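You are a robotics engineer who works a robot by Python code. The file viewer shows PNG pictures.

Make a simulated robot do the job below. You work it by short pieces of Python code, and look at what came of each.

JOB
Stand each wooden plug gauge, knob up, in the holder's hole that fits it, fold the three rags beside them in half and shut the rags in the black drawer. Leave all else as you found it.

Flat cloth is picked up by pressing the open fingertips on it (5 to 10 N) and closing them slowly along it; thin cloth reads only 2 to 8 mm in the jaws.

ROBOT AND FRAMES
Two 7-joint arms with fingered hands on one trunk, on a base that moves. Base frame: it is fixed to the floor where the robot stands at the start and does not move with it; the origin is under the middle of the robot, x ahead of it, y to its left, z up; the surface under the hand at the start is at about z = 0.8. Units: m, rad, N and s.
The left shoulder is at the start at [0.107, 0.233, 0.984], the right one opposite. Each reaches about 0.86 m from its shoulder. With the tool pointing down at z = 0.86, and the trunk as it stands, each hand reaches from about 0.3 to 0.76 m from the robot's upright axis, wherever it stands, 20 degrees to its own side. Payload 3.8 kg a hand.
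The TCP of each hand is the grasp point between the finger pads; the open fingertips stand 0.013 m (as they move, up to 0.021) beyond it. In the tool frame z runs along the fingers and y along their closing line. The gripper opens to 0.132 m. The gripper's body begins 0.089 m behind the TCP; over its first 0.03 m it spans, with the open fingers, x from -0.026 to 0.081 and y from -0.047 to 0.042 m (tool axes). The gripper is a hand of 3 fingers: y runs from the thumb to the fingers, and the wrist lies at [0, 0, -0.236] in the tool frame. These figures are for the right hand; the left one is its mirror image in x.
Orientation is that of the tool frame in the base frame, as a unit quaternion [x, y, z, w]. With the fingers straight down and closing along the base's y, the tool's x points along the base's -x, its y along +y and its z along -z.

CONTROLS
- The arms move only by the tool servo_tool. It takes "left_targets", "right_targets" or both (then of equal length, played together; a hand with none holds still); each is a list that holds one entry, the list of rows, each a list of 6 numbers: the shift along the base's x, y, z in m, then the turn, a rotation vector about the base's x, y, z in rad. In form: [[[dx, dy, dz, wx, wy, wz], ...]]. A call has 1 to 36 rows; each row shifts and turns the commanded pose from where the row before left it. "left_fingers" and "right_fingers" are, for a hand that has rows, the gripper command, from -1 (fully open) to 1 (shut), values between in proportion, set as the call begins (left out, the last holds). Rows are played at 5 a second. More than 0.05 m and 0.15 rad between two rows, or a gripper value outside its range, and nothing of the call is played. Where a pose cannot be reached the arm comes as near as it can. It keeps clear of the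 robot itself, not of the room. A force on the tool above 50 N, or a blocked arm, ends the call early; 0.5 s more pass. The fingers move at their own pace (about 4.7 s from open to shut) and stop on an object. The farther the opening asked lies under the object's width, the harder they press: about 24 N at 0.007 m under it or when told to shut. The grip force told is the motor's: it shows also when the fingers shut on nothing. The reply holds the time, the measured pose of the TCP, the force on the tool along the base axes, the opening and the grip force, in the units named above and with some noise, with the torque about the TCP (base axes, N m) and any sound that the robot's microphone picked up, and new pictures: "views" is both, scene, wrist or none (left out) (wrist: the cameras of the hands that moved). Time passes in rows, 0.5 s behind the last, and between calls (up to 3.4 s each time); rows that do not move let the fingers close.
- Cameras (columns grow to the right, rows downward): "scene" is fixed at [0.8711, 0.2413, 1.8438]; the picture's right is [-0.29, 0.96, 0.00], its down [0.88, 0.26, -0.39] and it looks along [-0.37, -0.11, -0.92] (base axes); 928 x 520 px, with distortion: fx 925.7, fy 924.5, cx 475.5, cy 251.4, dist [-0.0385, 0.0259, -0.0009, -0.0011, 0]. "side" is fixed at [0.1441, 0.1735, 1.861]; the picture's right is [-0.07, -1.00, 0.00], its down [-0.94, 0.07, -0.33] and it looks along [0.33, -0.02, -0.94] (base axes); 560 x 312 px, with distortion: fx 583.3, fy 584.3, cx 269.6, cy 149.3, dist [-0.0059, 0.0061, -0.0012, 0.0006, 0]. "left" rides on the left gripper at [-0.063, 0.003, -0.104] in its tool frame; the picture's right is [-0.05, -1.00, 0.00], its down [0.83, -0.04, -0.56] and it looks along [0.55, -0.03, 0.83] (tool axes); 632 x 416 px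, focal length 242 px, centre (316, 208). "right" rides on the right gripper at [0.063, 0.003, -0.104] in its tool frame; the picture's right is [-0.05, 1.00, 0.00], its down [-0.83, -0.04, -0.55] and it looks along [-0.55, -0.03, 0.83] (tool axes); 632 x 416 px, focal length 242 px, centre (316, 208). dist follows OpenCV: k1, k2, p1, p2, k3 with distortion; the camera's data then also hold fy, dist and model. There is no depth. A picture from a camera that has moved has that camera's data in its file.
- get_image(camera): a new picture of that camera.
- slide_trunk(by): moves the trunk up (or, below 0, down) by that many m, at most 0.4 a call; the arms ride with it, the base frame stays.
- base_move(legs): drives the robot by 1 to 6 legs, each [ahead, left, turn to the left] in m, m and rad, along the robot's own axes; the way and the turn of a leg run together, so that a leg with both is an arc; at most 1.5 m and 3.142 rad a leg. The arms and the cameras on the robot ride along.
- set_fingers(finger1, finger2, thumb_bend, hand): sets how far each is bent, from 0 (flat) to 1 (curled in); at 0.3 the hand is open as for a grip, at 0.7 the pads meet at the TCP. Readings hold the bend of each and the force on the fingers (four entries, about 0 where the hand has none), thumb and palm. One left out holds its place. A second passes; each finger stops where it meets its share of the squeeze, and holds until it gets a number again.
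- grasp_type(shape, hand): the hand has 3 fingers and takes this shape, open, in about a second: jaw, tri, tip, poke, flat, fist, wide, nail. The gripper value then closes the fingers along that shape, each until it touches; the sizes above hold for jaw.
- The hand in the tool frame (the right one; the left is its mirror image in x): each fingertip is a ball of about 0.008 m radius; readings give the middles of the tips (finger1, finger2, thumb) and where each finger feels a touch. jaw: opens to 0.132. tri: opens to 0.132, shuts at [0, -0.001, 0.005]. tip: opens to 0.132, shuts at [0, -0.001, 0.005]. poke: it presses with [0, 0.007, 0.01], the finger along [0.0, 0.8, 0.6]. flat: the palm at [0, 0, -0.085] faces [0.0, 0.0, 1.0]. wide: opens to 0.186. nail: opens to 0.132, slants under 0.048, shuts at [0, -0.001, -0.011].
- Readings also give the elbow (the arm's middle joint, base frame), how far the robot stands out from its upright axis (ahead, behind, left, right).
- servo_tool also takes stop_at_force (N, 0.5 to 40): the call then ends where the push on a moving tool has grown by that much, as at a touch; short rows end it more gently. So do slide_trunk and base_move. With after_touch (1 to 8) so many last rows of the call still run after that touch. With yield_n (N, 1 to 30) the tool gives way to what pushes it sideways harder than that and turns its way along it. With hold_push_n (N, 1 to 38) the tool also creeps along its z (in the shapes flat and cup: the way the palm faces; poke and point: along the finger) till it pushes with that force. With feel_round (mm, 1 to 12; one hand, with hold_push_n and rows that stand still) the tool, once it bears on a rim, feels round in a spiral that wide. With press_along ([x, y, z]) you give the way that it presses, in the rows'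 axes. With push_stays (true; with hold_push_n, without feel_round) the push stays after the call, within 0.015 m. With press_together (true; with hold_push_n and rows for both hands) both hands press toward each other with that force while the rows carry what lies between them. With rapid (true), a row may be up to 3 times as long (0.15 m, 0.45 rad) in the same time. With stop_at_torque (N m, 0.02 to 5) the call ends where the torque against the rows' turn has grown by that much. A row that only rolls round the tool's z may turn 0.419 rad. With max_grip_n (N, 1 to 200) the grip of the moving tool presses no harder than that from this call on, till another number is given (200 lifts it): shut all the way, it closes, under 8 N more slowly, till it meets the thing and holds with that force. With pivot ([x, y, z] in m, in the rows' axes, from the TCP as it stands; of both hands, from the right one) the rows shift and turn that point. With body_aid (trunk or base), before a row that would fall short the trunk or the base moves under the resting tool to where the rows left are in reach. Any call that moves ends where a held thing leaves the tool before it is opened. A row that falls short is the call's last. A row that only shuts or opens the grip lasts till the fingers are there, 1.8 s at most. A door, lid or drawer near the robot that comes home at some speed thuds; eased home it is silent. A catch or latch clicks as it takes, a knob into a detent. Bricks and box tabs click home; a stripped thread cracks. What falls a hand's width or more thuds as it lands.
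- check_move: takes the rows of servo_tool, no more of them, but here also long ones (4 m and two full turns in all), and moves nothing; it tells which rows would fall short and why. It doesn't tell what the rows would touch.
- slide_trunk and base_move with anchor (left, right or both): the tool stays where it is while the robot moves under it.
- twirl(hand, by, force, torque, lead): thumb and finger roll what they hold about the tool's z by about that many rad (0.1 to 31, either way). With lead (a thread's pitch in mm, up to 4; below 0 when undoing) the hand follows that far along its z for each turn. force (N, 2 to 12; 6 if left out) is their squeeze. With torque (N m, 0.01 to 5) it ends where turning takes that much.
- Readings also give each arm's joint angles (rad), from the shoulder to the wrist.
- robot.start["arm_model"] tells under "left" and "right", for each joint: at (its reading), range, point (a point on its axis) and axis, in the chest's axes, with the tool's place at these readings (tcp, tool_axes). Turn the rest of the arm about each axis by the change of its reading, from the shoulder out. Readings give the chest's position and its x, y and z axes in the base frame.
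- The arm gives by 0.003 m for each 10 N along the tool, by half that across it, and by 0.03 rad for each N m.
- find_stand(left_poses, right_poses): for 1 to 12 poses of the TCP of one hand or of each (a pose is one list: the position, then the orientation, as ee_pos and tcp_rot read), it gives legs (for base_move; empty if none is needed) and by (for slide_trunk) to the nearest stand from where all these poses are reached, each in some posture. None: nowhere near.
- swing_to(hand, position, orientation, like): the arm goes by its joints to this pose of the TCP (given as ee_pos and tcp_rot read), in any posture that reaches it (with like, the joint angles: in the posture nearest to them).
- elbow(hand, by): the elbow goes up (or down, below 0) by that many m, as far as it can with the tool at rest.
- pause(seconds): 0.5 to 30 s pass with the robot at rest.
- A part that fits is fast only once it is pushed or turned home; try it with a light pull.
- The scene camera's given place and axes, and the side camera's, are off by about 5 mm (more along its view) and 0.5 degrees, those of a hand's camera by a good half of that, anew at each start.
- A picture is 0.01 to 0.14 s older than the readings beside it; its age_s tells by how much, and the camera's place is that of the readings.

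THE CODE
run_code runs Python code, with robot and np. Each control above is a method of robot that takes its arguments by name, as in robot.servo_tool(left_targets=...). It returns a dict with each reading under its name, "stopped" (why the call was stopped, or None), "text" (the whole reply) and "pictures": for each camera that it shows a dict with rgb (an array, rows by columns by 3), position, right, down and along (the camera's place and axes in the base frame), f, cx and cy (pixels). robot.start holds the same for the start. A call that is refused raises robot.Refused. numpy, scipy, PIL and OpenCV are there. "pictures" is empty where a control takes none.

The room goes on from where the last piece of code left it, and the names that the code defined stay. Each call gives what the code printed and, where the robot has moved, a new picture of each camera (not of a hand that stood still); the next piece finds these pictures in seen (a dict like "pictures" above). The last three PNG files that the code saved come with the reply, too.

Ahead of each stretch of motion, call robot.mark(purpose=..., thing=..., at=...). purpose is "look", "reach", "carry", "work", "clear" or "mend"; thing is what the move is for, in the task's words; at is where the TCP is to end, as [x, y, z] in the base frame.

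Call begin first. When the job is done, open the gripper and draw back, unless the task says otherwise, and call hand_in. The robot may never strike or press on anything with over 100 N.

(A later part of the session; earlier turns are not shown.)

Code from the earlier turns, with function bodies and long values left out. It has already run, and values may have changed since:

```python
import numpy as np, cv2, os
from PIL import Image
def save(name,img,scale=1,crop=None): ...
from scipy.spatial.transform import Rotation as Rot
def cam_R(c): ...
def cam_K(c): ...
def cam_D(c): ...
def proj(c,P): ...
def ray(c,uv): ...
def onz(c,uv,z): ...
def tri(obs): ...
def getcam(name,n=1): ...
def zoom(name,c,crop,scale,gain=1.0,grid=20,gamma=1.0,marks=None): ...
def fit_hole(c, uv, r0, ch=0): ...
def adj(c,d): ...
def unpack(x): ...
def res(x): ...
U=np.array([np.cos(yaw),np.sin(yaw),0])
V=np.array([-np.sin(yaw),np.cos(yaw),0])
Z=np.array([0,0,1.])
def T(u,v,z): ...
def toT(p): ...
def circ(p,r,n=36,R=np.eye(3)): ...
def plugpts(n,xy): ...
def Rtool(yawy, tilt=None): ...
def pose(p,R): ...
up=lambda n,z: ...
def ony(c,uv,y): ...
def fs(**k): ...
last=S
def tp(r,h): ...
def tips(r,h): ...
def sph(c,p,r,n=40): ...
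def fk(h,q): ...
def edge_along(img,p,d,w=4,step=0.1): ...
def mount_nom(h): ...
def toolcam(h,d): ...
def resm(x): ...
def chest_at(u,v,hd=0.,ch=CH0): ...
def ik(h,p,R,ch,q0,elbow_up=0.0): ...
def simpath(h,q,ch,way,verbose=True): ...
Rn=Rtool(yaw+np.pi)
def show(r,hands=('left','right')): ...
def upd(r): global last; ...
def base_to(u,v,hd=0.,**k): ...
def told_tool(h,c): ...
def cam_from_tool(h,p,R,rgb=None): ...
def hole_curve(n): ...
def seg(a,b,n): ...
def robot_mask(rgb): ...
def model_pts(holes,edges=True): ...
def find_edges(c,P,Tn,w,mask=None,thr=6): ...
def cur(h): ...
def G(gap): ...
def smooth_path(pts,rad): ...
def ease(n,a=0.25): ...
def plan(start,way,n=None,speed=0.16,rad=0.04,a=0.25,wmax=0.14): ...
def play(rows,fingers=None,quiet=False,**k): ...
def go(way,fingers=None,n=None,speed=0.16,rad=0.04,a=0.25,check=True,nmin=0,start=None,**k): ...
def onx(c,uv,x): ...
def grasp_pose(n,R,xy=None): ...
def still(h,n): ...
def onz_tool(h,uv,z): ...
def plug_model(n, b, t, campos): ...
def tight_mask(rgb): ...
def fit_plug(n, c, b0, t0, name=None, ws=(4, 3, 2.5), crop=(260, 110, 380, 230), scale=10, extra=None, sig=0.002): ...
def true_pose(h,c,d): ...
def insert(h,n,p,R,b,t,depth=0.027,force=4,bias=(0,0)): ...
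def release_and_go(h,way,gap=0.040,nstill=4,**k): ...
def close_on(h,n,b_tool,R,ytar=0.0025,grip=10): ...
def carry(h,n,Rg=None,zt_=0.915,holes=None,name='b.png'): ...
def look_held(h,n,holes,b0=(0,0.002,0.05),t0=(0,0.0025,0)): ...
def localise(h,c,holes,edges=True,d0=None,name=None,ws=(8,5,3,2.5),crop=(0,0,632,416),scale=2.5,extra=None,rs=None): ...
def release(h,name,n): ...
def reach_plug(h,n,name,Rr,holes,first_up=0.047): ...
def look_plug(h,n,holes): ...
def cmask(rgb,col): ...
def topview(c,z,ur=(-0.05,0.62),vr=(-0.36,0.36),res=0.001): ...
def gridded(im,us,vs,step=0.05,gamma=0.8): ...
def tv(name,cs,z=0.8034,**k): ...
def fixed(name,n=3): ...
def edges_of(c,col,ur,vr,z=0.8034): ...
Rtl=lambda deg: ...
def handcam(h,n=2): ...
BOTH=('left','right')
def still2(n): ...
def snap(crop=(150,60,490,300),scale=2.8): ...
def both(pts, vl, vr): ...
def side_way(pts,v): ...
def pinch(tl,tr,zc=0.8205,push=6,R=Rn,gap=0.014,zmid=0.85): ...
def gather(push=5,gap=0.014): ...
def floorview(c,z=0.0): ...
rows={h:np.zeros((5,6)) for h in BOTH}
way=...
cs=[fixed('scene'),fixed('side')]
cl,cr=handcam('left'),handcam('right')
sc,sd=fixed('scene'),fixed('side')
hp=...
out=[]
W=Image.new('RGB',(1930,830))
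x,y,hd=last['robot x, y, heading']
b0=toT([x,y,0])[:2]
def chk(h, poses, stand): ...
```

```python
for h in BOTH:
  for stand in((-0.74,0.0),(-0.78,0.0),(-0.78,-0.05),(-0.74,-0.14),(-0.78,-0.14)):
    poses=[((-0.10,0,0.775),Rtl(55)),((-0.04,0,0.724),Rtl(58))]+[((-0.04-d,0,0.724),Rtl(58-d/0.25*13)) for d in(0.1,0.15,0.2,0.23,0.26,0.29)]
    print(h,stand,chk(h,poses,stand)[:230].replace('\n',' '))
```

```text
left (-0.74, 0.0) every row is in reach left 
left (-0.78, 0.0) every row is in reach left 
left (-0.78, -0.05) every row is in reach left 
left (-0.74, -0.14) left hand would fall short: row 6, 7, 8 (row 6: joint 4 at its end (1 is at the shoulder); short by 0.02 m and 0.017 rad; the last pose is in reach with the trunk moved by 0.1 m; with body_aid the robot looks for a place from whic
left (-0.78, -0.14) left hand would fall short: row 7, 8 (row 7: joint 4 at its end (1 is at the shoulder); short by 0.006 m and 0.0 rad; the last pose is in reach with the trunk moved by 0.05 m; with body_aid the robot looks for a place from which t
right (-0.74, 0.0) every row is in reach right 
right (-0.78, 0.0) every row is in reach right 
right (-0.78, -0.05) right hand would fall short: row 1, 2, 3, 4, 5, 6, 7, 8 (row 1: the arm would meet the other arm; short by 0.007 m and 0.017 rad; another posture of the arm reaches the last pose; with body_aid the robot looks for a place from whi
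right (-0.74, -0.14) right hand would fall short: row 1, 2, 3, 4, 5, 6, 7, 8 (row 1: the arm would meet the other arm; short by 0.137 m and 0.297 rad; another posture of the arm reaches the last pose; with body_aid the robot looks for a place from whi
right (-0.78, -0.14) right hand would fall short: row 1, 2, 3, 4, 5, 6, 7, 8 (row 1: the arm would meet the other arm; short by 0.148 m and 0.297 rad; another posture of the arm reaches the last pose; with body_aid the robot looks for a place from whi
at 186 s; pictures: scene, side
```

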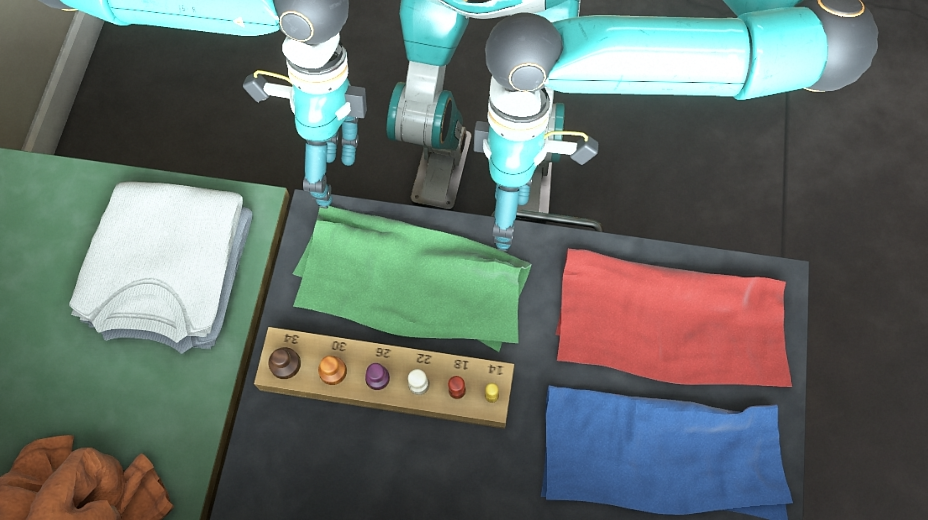

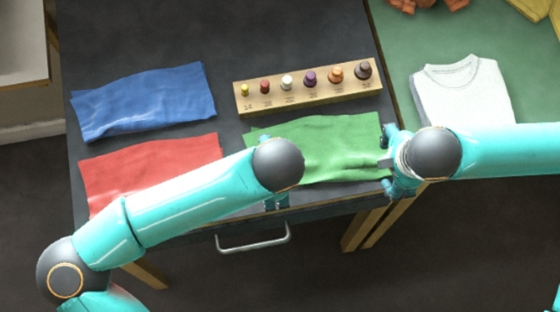

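```python
robot.mark(purpose='reach',thing='black drawer handle',at=T(-0.04,0,0.724).tolist())
r=base_to(-0.745,-0.01); print(r['stopped'],[toT(cur(h)[0]) for h in BOTH])
pr=toT(cur('right')[0])
way={'left':[(T(-0.14,0.005,0.79),None),(T(-0.091,0.0,0.756),Rtl(58))],'right':[(T(pr[0]+0.02,-0.245,0.895),Rtl(10))]}
rows=go(way,speed=0.15,check='only')
t=robot.check_move(**{h+'_targets':[rows[h].tolist()] for h in rows})['text']
if 'every row is in reach' in t and not r['stopped']:
    r=play(rows,{'left':G(0.038)},max_grip_n=200)
    cl=handcam('left'); sd=fixed('side')
    zoom('z.png',cl,(130,0,500,330),3,gamma=0.7,grid=40,marks=proj(cl,hp))
```

```text
base [-0.747  -0.0088] 0.10574711621378372
None [array([-0.2392,  0.0881,  0.8951]), array([-0.2602, -0.1203,  0.8955])]
check: every row is in reach
left fingertips at the last pose, as now bent (base frame): [[0.29, 0.192, 0.73], [0.293, 0.168, 0.73], [0.326, 0.184, 0.788]]
right fingertips at the last pose, as now bent (base frame): [[0.161, -0.093, 0.885], [0.158, -0.069, 0.885], [0.224, -0.073, 0.898]]
rows 10
left T [-0.0906  0.0003  0.7611] z-axis [ 0.8485 -0.0052 -0.5291] y-head 178.8 F(uvz) [-0.7  1.   0.5] gap 0.0371 grip 0.0 ff [0.0, 0.0, 0.0, 0.0, 0.1, 0.0] q [ 2.12  0.74 -1.66  1.83 -2.66  1.38  1.85]
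right T [-0.2372 -0.2412  0.8956] z-axis [ 0.1846 -0.0019 -0.9828] y-head -179.9 F(uvz) [ 0.6 -0.2 -0.4] gap 0.0499 grip 0.0 ff [0.0, 0.0, 0.1, 0.1, 0.0, 0.1] q [ 2.17  1.44 -1.13  1.98  1.74 -1.68 -2.08]
t 190.4 stopped None
  >> ["left joints allow a turn about the tool's z of: [5.585, -1.396]", "right joints allow a turn about the tool's z of: [5.061, -0.873]"]
at 190 s; pictures: scene, right, left, side, z.png
```

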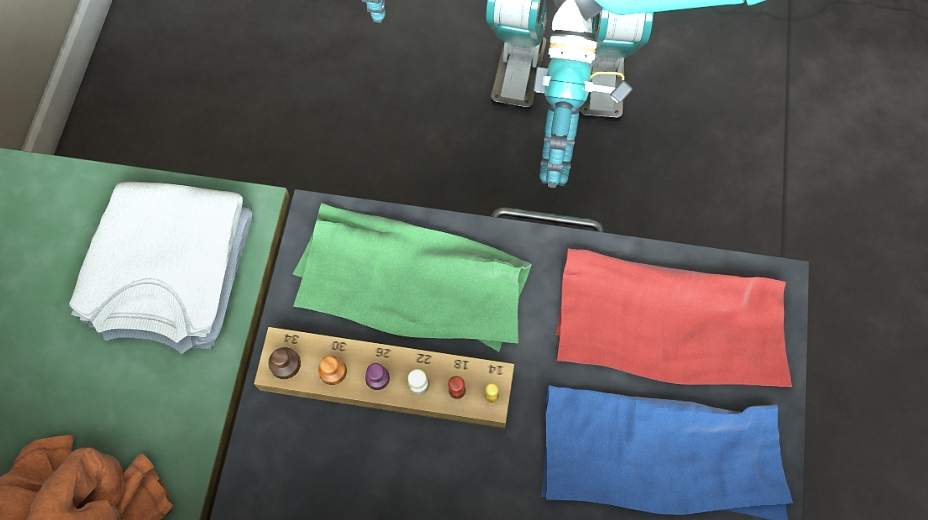

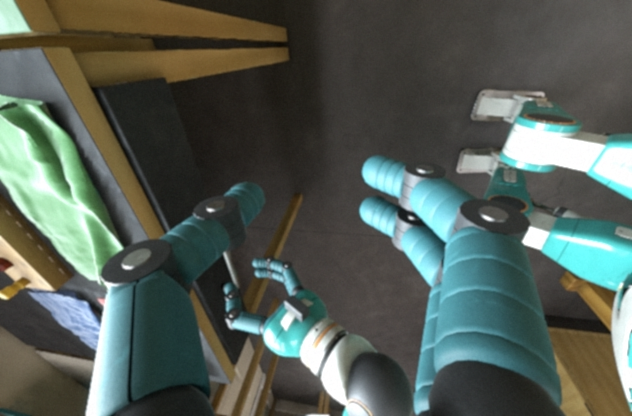

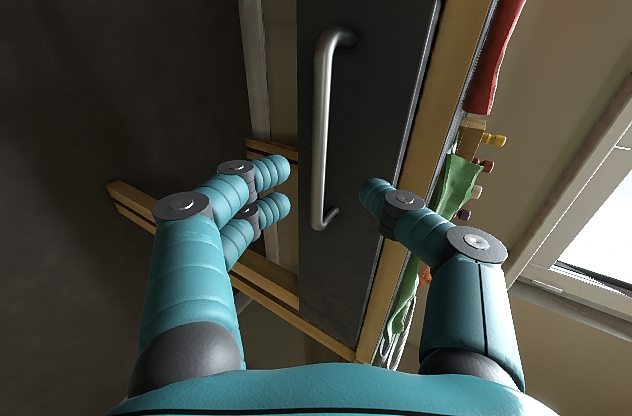

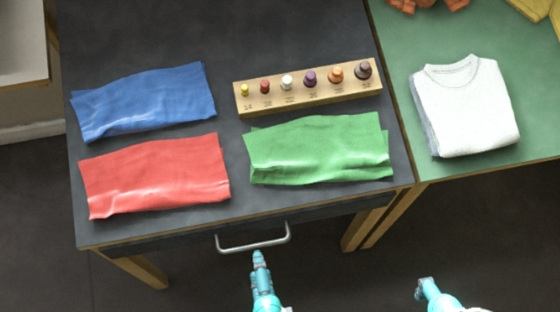

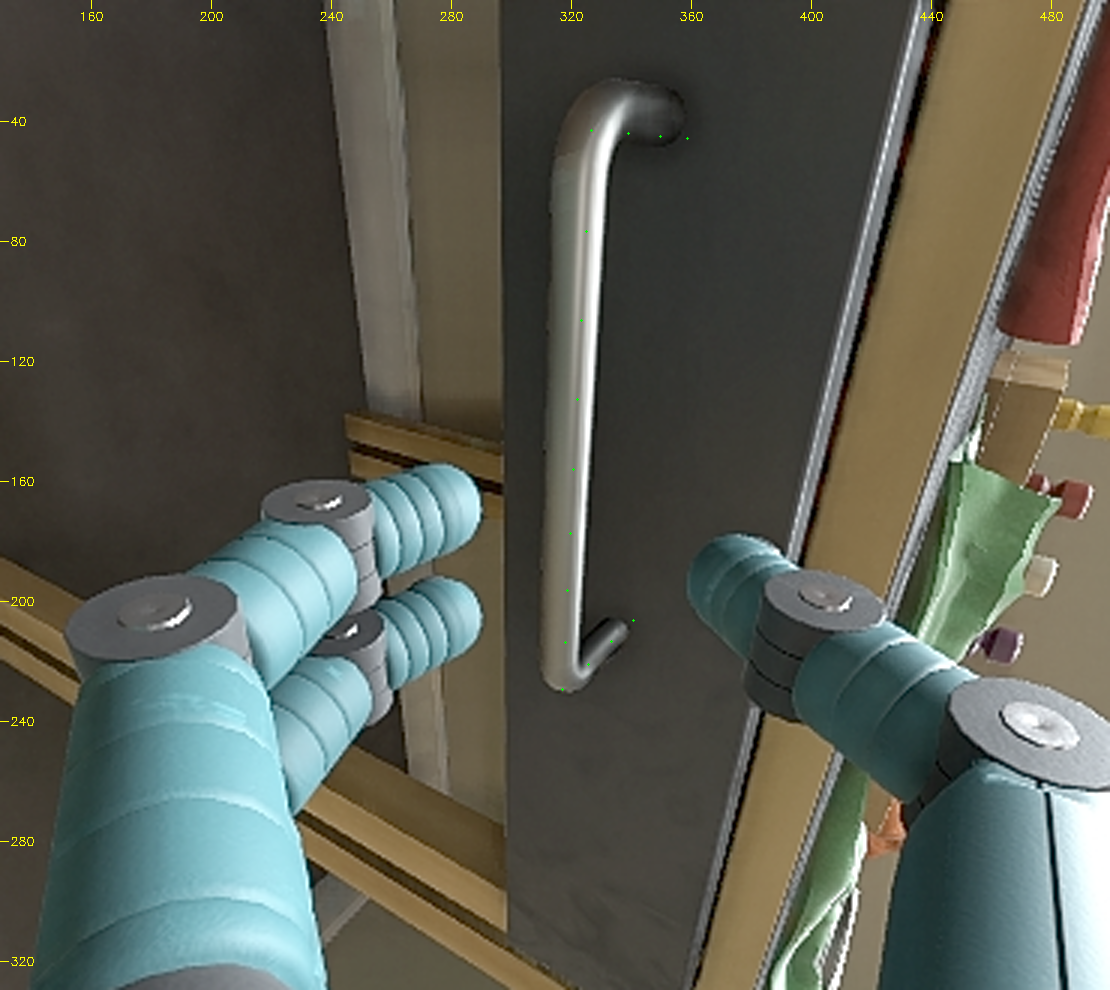

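```python
def onu(c,px,u):
    d=ray(c,np.array(px,float))[0]; o=c['position']; s=(u-toT(o)[0])/np.dot(d,U); return toT(o+s*d)
print('front bottom',onu(cl,(297,60),-0.009),onu(cl,(298.5,308),-0.009),'front top',onu(cl,(424,40),-0.009),onu(cl,(362,320),-0.009),'top slab',onu(cl,(436,40),0),onu(cl,(478,40),0))
r=go({'left':[(T(-0.0405,0.0,0.7245),Rtl(58))]},speed=0.09,check=False)
r=play(still('left',5),{'left':1.0})
print(r['left_fingertips'],r.get('left_touch'))
cl=handcam('left'); zoom('z.png',cl,(130,0,500,330),3,gamma=0.7,grid=40,marks=proj(cl,hp))
```

```text
front bottom [-0.009   0.0562  0.6805] [-0.009  -0.2616  0.6813] front top [-0.009   0.0707  0.7717] [-0.009  -0.2086  0.7758] top slab [0.     0.0712 0.7768] [0.     0.0716 0.7989]
left T [-0.0405  0.0017  0.7297] z-axis [ 0.8478 -0.0063 -0.5302] y-head 178.8 F(uvz) [-0.5  1.3  1. ] gap 0.0371 grip 0.0 ff [0.0, 0.1, 0.0, 0.1, 0.0, 0.0] q [ 2.06  0.68 -1.66  1.6  -2.69  1.22  1.79]
t 191.6 stopped None
  >> ["left joints allow a turn about the tool's z of: [5.411, -1.396]"]
left T [-0.0352  0.0029  0.7263] z-axis [ 0.8479 -0.0025 -0.5302] y-head 179.0 F(uvz) [11.9 -1.1 -0.4] gap 0.0026 grip 24.3 ff [9.0, 8.7, 0.1, 0.1, 15.7, 0.0] q [ 2.06  0.68 -1.67  1.58 -2.7   1.21  1.79]
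t 194.2 stopped None
  >> ["left joints allow a turn about the tool's z of: [5.411, -1.396]"]
[[-0.0123, 0.0044, 0.0046], [0.0121, 0.0049, 0.0037], [0.0002, -0.0061, 0.0017]] [[-0.011, 0.0054, -0.0023], [0.0109, 0.0054, -0.0028], [0.0001, -0.003, -0.0043]]
at 194 s; pictures: scene, left, side, z.png
```

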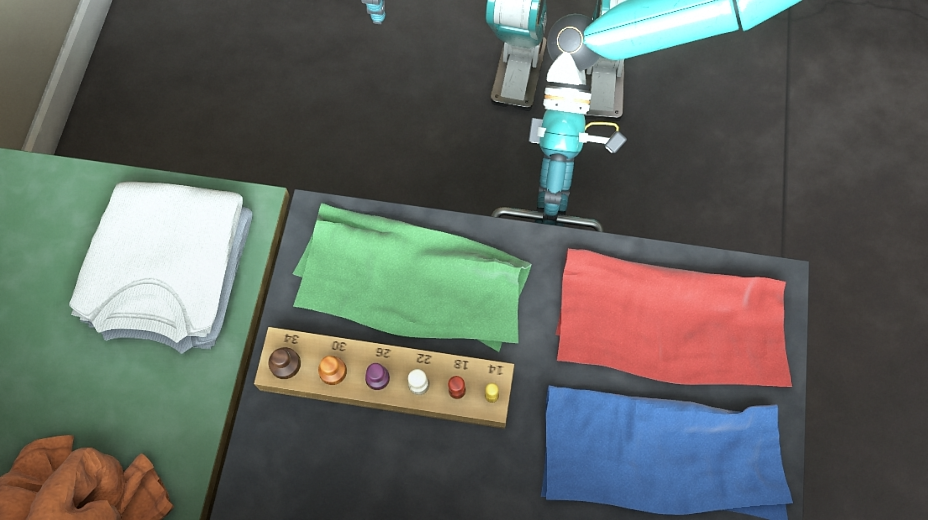

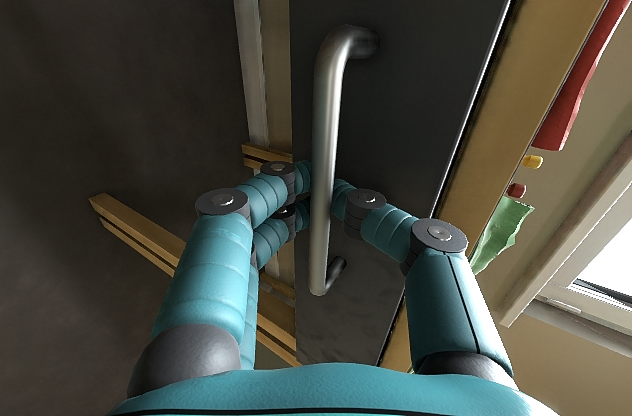

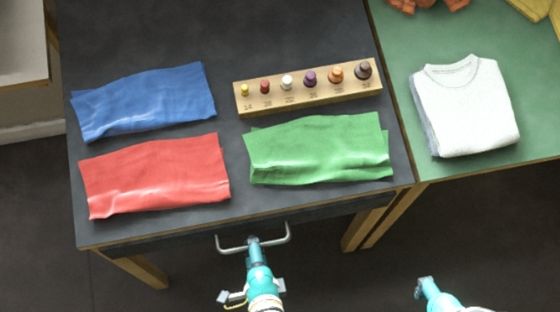

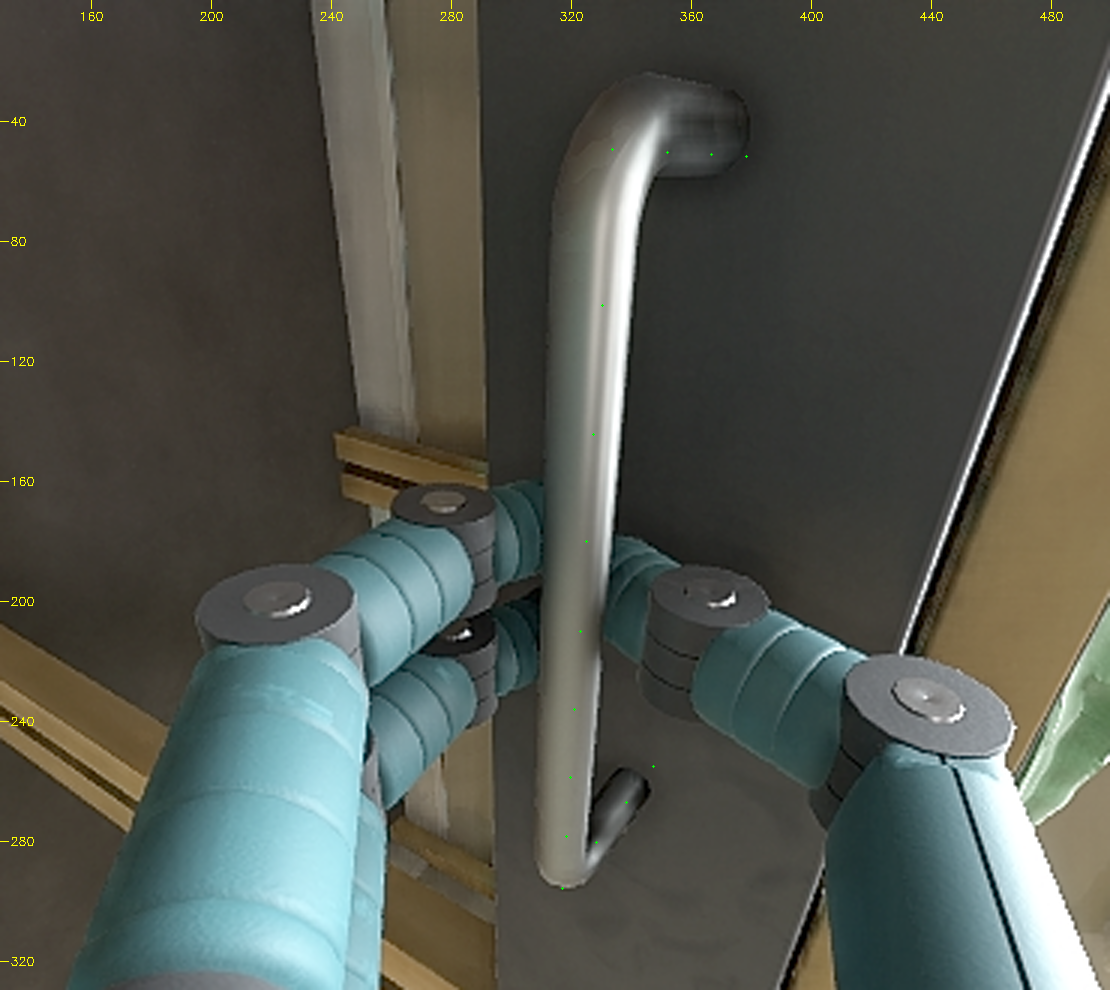

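```python
robot.mark(purpose='work',thing='black drawer',at=T(-0.295,0,0.724).tolist())
rows=np.zeros((6,6)); rows[:,:3]=-U*0.005; rows[:2,2]=-0.0007
r=play({'left':rows},stop_at_force=25)
print(r['left_fingertips'],r.get('left_touch'),toT(cur('left')[0]))
```

```text
left T [-0.0656  0.0031  0.7258] z-axis [ 0.8487 -0.0094 -0.5288] y-head 179.2 F(uvz) [12.1 -0.3 -0.6] gap 0.0022 grip 24.5 ff [8.4, 9.0, 0.0, 0.0, 15.8, 0.0] q [ 2.06  0.7  -1.68  1.71 -2.72  1.29  1.85]
t 195.8 stopped None
  >> ["left joints allow a turn about the tool's z of: [5.585, -1.396]"]
[[-0.0122, 0.004, 0.0028], [0.0113, 0.0041, 0.0035], [0.0002, -0.0061, 0.0017]] [[-0.0122, 0.0042, -0.0029], [0.011, 0.0036, -0.003], [-0.0003, -0.0035, -0.0042]] [-0.0657  0.0025  0.7205]
at 196 s; pictures: scene, left, side
```

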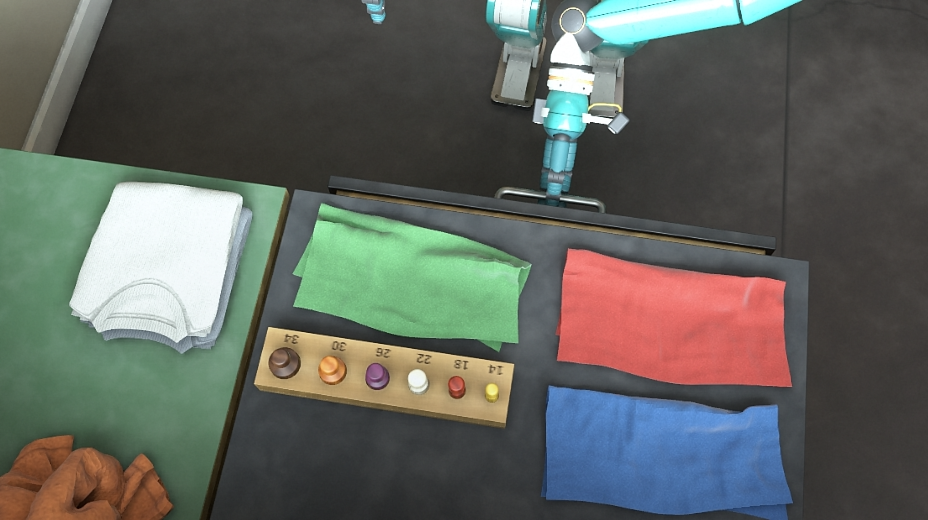

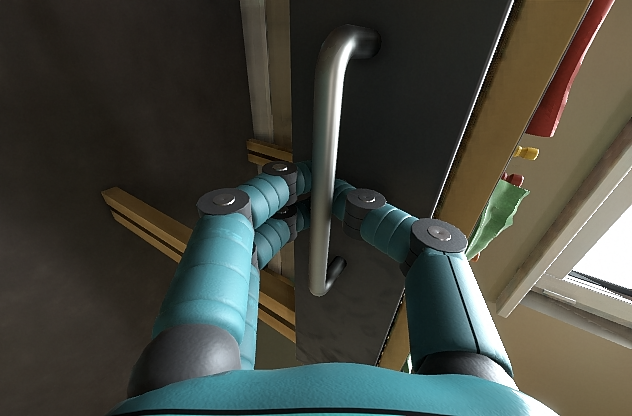

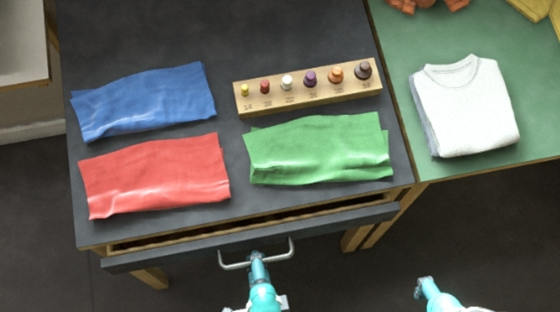

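```python
p,R=cur('left'); piv=(-0.011*R[:,2]).tolist()
n=13; f=np.diff(ease(n,0.25)); rows=np.zeros((n,6)); rows[:,:3]=np.outer(f,-U*0.19); rows[:,3:]=np.outer(f,V*np.radians(9))
rows2=np.zeros((10,6)); rows2[:,:3]=-U*0.005; rows2[:,3:]=V*np.radians(2)/10
t=robot.check_move(left_targets=[np.vstack([rows,rows2]).tolist()])['text']; print(t[:300])
if 'every row is in reach' in t:
    r=play({'left':rows},pivot=piv)
    if not r['stopped'] and abs(np.dot(r['left_ft_force'],U))<20:
        r=play({'left':rows2},stop_at_force=10)
    print(r['left_fingertips'],r.get('left_touch'),toT(cur('left')[0]))
```

```text
every row is in reach
left fingertips at the last pose, as now bent (base frame): [[0.083, 0.166, 0.723], [0.087, 0.143, 0.723], [0.091, 0.155, 0.731]]
left T [-0.256   0.004   0.7232] z-axis [ 0.7584 -0.0037 -0.6518] y-head 179.6 F(uvz) [11.5  2.   0.3] gap 0.0 grip 24.1 ff [8.8, 8.9, 0.1, 0.0, 17.9, 0.0] q [ 2.1   0.67 -1.71  2.26 -2.55  1.73  2.14]
t 198.8 stopped None
  >> ["left joints allow a turn about the tool's z of: [5.934, -1.396]"]
left T [-0.3062  0.0045  0.7231] z-axis [ 0.733  -0.0021 -0.6803] y-head 179.7 F(uvz) [11.4  1.7 -3.9] gap 0.0 grip 24.2 ff [9.9, 10.5, 0.0, 0.1, 17.3, 0.0] q [ 2.26  0.57 -1.83  2.37 -2.41  1.74  2.39]
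t 201.2 stopped None
  >> ["left joints allow a turn about the tool's z of: [5.934, -0.873]"]
[[-0.0122, 0.004, 0.0028], [0.0119, 0.0041, 0.0036], [-0.0002, -0.0039, 0.0024]] [[-0.011, 0.005, -0.0036], [0.0108, 0.0038, -0.0031], [0.0009, -0.0025, -0.0026]] [-0.3063  0.0038  0.7179]
at 201 s; pictures: scene, left, side
```

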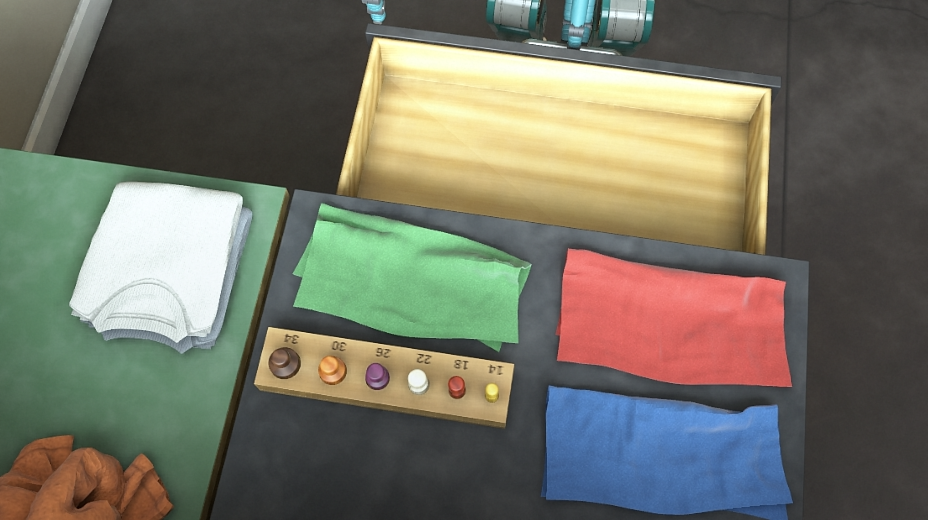

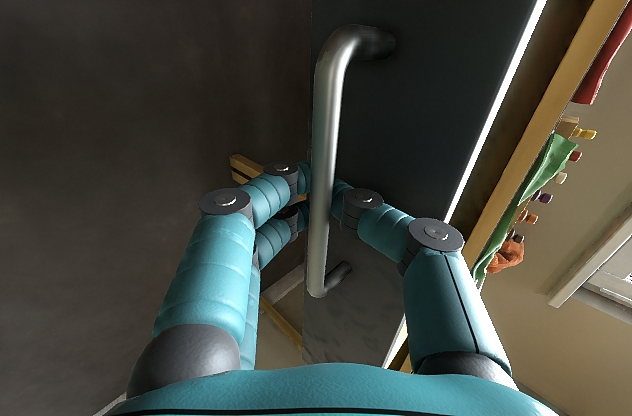

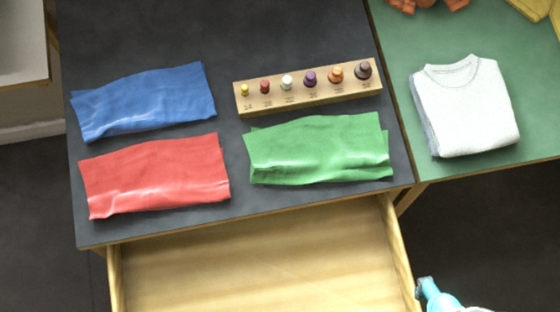

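```python
cl,cr=handcam('left'),handcam('right'); sc,sd=fixed('scene'),fixed('side')
out=[]
for c,crop,s in((sc,(325,10,425,200),4.5),(sc,(710,60,800,260),4.5),(sd,(90,230,150,312),6),(sd,(360,180,440,312),6)):
    zoom('tmp_.png',c,crop,s,gamma=1.2,grid=10 if s==6 else 20); out.append(Image.open('tmp_.png').copy())
os.remove('tmp_.png')
W=Image.new('RGB',(1720,900)); x=0
for o in out: W.paste(o,(x,0)); x+=o.width+5
W.save('hd.png')
zoom('z.png',cr,(0,0,632,416),2.4,gamma=0.8,grid=40)
```

```text
at 201 s; pictures: hd.png, z.png
```

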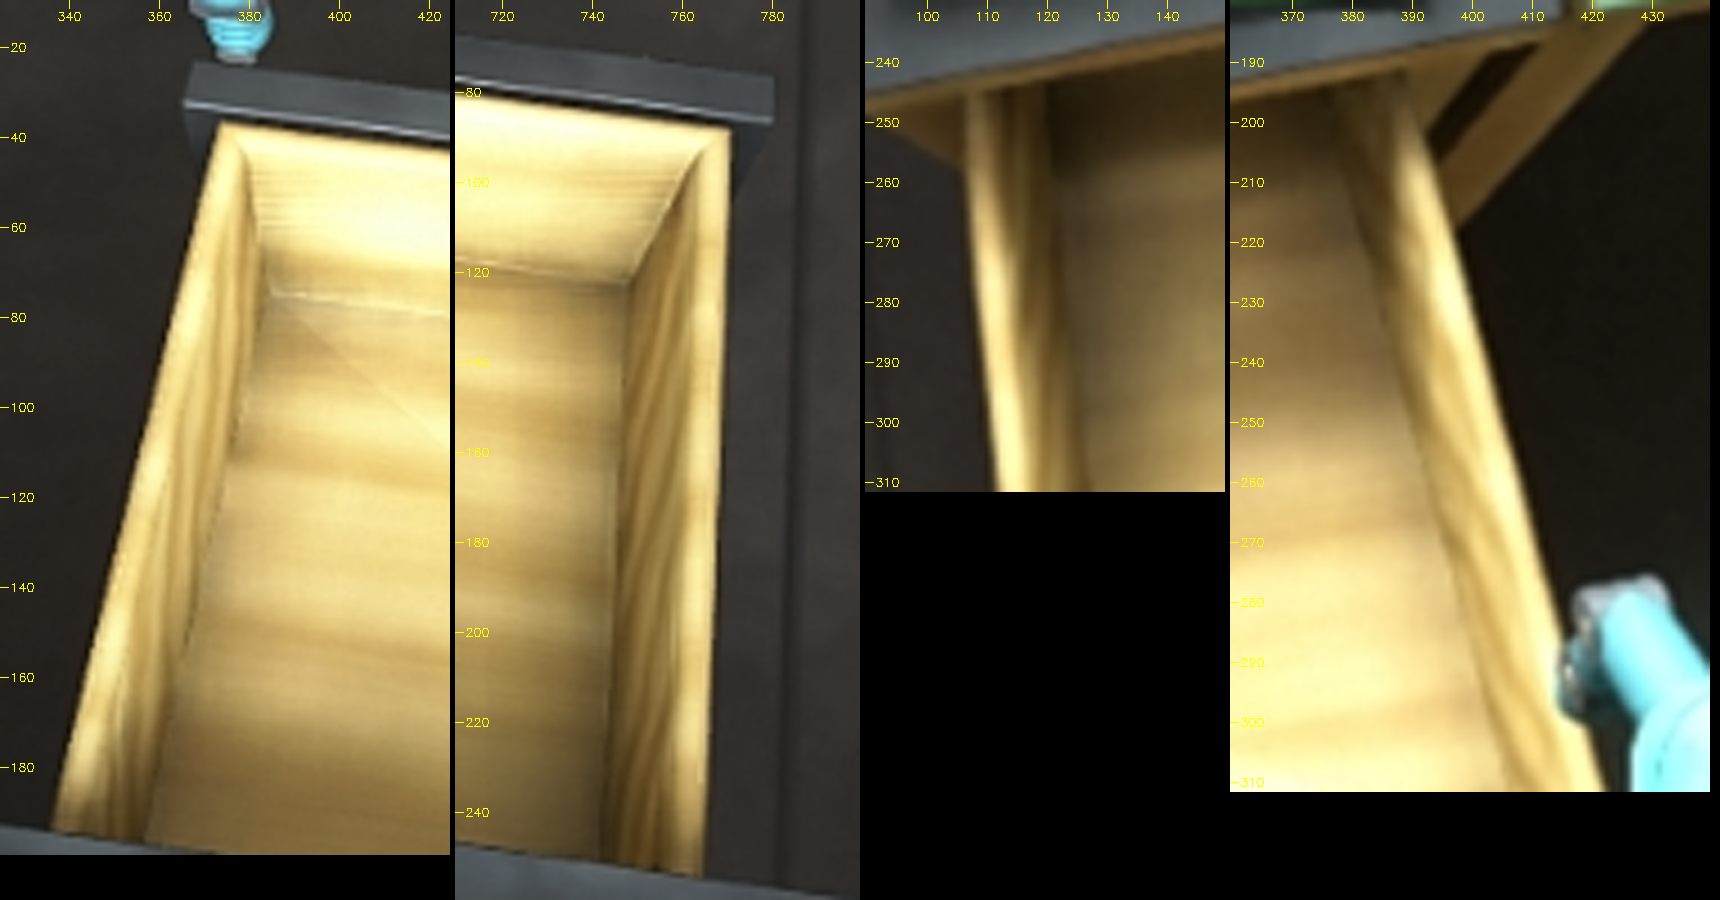

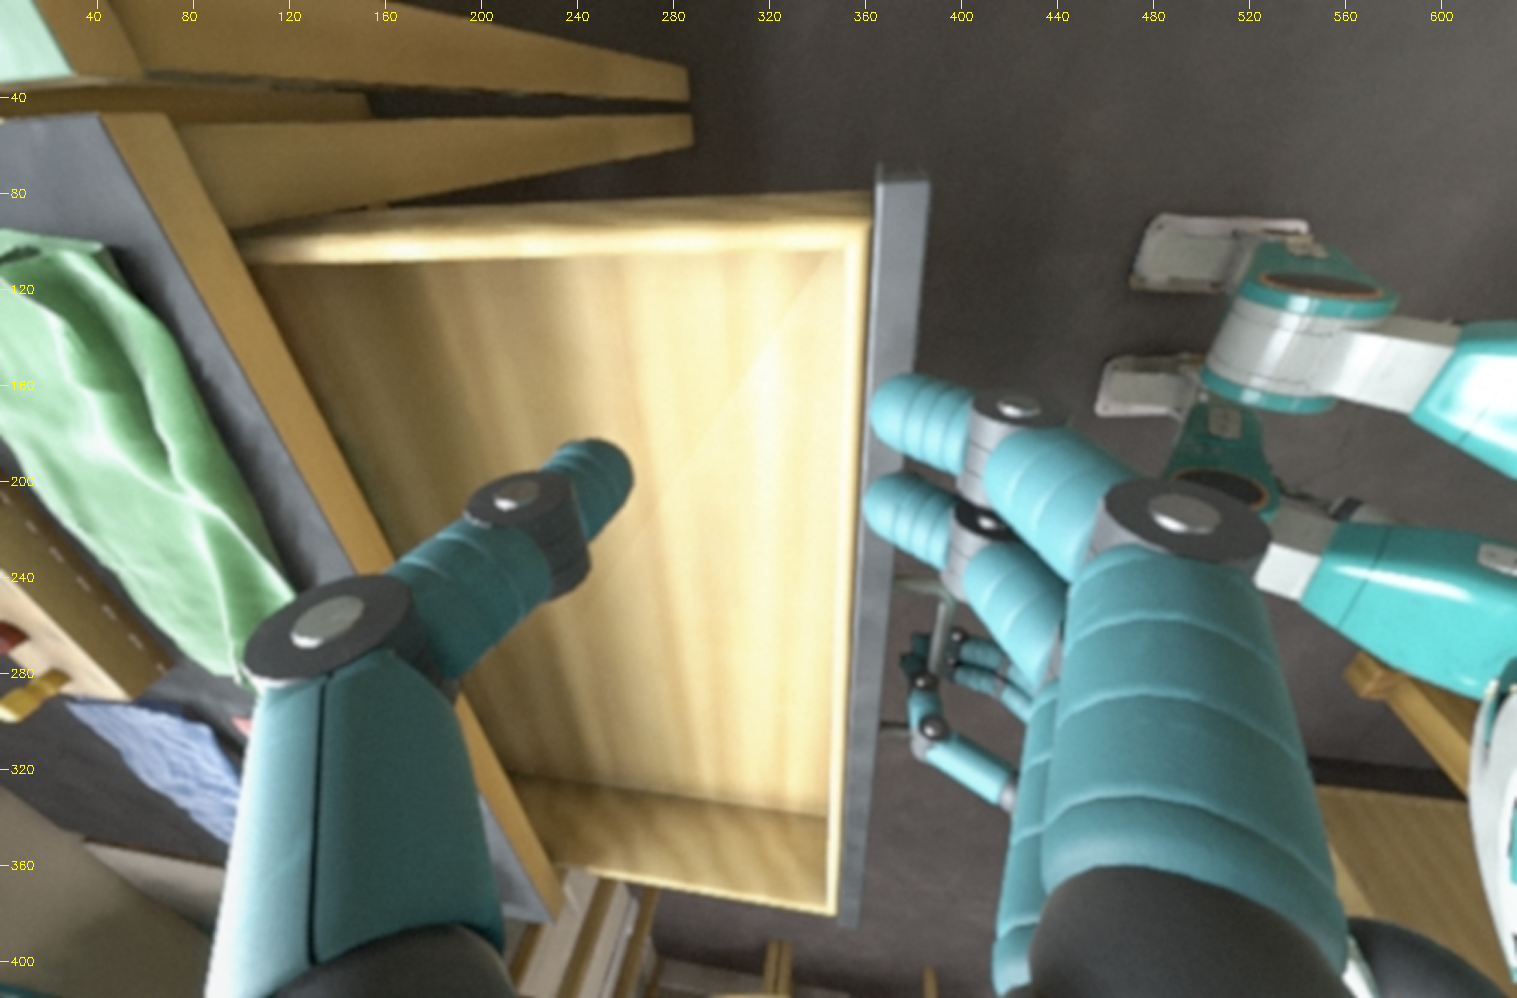

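```python
A=np.array
for nm,a,b in(('wood outer R',(373.5,37),(361,92)),('wood inner R',(379.5,43),(352,103)),('wood outer L',(770.5,88),(347.5,380)),('wood inner L',(764,92.5),(343,376)),('floor L',(748,122.5),(344.5,340)),('black R',(365.5,32.5),(365,75))):
    p,e=tri([(sc,A(a)),(cr,A(b))]); print(nm,toT(p),e)
for uu in(-0.25,-0.255,-0.26): print(uu,onu(sc,(384,74.5),uu),onu(sc,(748,122.5),uu))
def onv(c,px,v):
    d=ray(c,np.array(px,float))[0]; o=c['position']; s=(v-toT(o)[1])/np.dot(d,V); return toT(o+s*d)
x,y,hd=last['robot x, y, heading']; b0=toT([x,y,0])[:2]; print('base',b0)
for nm,px,v in(('knee R',(501,150),-0.11),('knee L',(485,205),0.09),('thigh R',(605,140),-0.11),('thigh L top',(560,220),0.09),('belly',(612,330),-0.01),('belly',(618,285),-0.01)):
    q=onv(cr,px,v); print(nm,q,'ahead',round(q[0]-b0[0],3))
```

```text
wood outer R [-0.2592 -0.2752  0.7718] [array([-0.5,  0.2]), array([0.4, 0.8])]
wood inner R [-0.2522 -0.266   0.7691] [array([-0.8,  0.3]), array([0.6, 1.2])]
wood outer L [-0.2607  0.2739  0.7702] [array([-0.7,  1.5]), array([0.8, 1. ])]
wood inner L [-0.2519  0.2653  0.7684] [array([-1.1,  2.3]), array([1.2, 1.5])]
floor L [-0.2492  0.2636  0.6941] [array([-1. ,  1.9]), array([0.9, 1.1])]
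black R [-0.262  -0.2873  0.7756] [array([-0.9,  0.3]), array([0.7, 1.7])]
-0.25 [-0.25   -0.265   0.6954] [-0.25    0.2639  0.6981]
-0.255 [-0.255  -0.2668  0.6875] [-0.255   0.2658  0.6902]
-0.26 [-0.26   -0.2685  0.6797] [-0.26    0.2677  0.6824]
base [-0.7474 -0.0087]
knee R [-0.5514 -0.11    0.4462] ahead 0.196
knee L [-0.619  0.09   0.343] ahead 0.128
thigh R [-0.7823 -0.11    0.3773] ahead -0.035
thigh L top [-0.7724  0.09    0.3998] ahead -0.025
belly [-0.5673 -0.01    0.7793] ahead 0.18
belly [-0.6258 -0.01    0.7054] ahead 0.122
at 201 s; pictures: none, as the robot has not moved
```

```python
robot.mark(purpose='clear',thing='black drawer handle',at=T(-0.17,-0.046,0.89).tolist())
way={'left':[(T(-0.332,0.004,0.743),Rtl(45)),(T(-0.335,0.0,0.80),None),(T(-0.27,-0.02,0.875),None),(T(-0.165,-0.046,0.885),Rn)],
     'right':[(T(-0.19,-0.254,0.885),Rn)]}
rows=go(way,speed=0.14,rad=0.025,check='only')
rows={h:np.vstack([np.zeros((2,6)),rows[h]]) for h in rows}
print(np.round(rows['left'][:8],4))
t=robot.check_move(**{h+'_targets':[rows[h].tolist()] for h in rows})['text']; print(t[:300])
```

```text
check: every row is in reach
left fingertips at the last pose, as now bent (base frame): [[0.225, 0.135, 0.891], [0.228, 0.111, 0.89], [0.236, 0.124, 0.892]]
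right fingertips at the last pose, as now bent (base frame): [[0.209, -0.096, 0.882], [0.206, -0.072, 0.882], [0.274, -0.075, 0.884]]
rows 13
[[ 0.      0.      0.      0.      0.      0.    ]
 [ 0.      0.      0.      0.      0.      0.    ]
 [-0.0047 -0.0006  0.0046 -0.0013  0.0068 -0.0017]
 [-0.012  -0.0016  0.0138 -0.0037  0.0189 -0.0047]
 [-0.0092 -0.0022  0.0239 -0.0083  0.0582 -0.0025]
 [-0.0004 -0.0022  0.0276 -0.0107  0.0827 -0.    ]
 [ 0.0104 -0.0029  0.0253 -0.0107  0.0827 -0.    ]
 [ 0.0181 -0.0031  0.0208 -0.0107  0.0827 -0.    ]]
every row is in reach
left fingertips at the last pose, as now bent (base frame): [[0.225, 0.135, 0.891], [0.228, 0.111, 0.89], [0.236, 0.124, 0.892]]
right fingertips at the last pose, as now bent (base frame): [[0.209, -0.096, 0.882], [0.206, -0.072, 0.882], [0.274, -0.075, 0.884]]
at 201 s; pictures: scene, side
```

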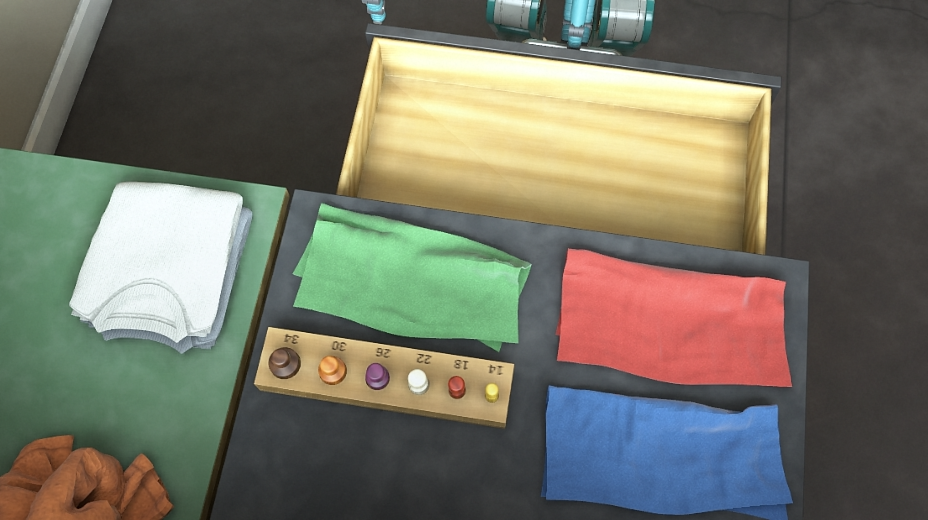

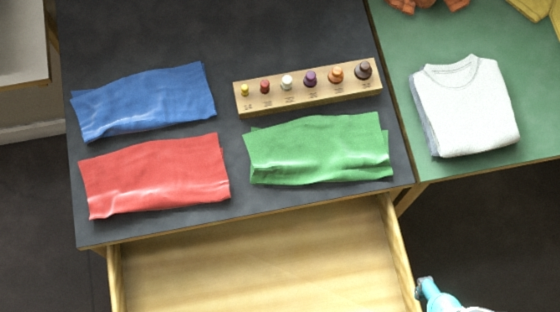

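```python
r=play(rows,{'left':G(0.05),'right':G(0.05)})
if not r['stopped']:
    robot.mark(purpose='reach',thing='green rag',at=T(0.055,-0.046,0.885).tolist())
    r=base_to(-0.53,-0.009); print(r['stopped'],[toT(cur(h)[0]) for h in BOTH])
snap((130,40,500,300),2.55)
```

```text
left T [-0.1719 -0.0473  0.8939] z-axis [-0.0057 -0.0209 -0.9998] y-head 179.2 F(uvz) [ 0.  -0.6 -0.2] gap 0.0506 grip 0.1 ff [0.0, 0.1, 0.1, 0.0, 0.0, 0.0] q [ 2.41  0.56 -1.33  1.1  -1.33  1.72  1.08]
right T [-0.1878 -0.2499  0.8873] z-axis [ 0.0158  0.0032 -0.9999] y-head -179.9 F(uvz) [-0.2  0.  -0.2] gap 0.0499 grip 0.0 ff [0.1, 0.0, 0.0, 0.1, 0.0, 0.1] q [ 2.16  1.28 -1.17  1.61  1.77 -1.78 -2.29]
t 206.7 stopped None
  >> ["left joints allow a turn about the tool's z of: [4.014, -1.92]", "right joints allow a turn about the tool's z of: [5.236, -0.698]"]
base [-0.53   -0.0108] -0.008844442812381033
None [array([ 0.0473, -0.0509,  0.8889]), array([ 0.0278, -0.2569,  0.886 ])]
at 209 s; pictures: scene, right, left, side, h.png
```

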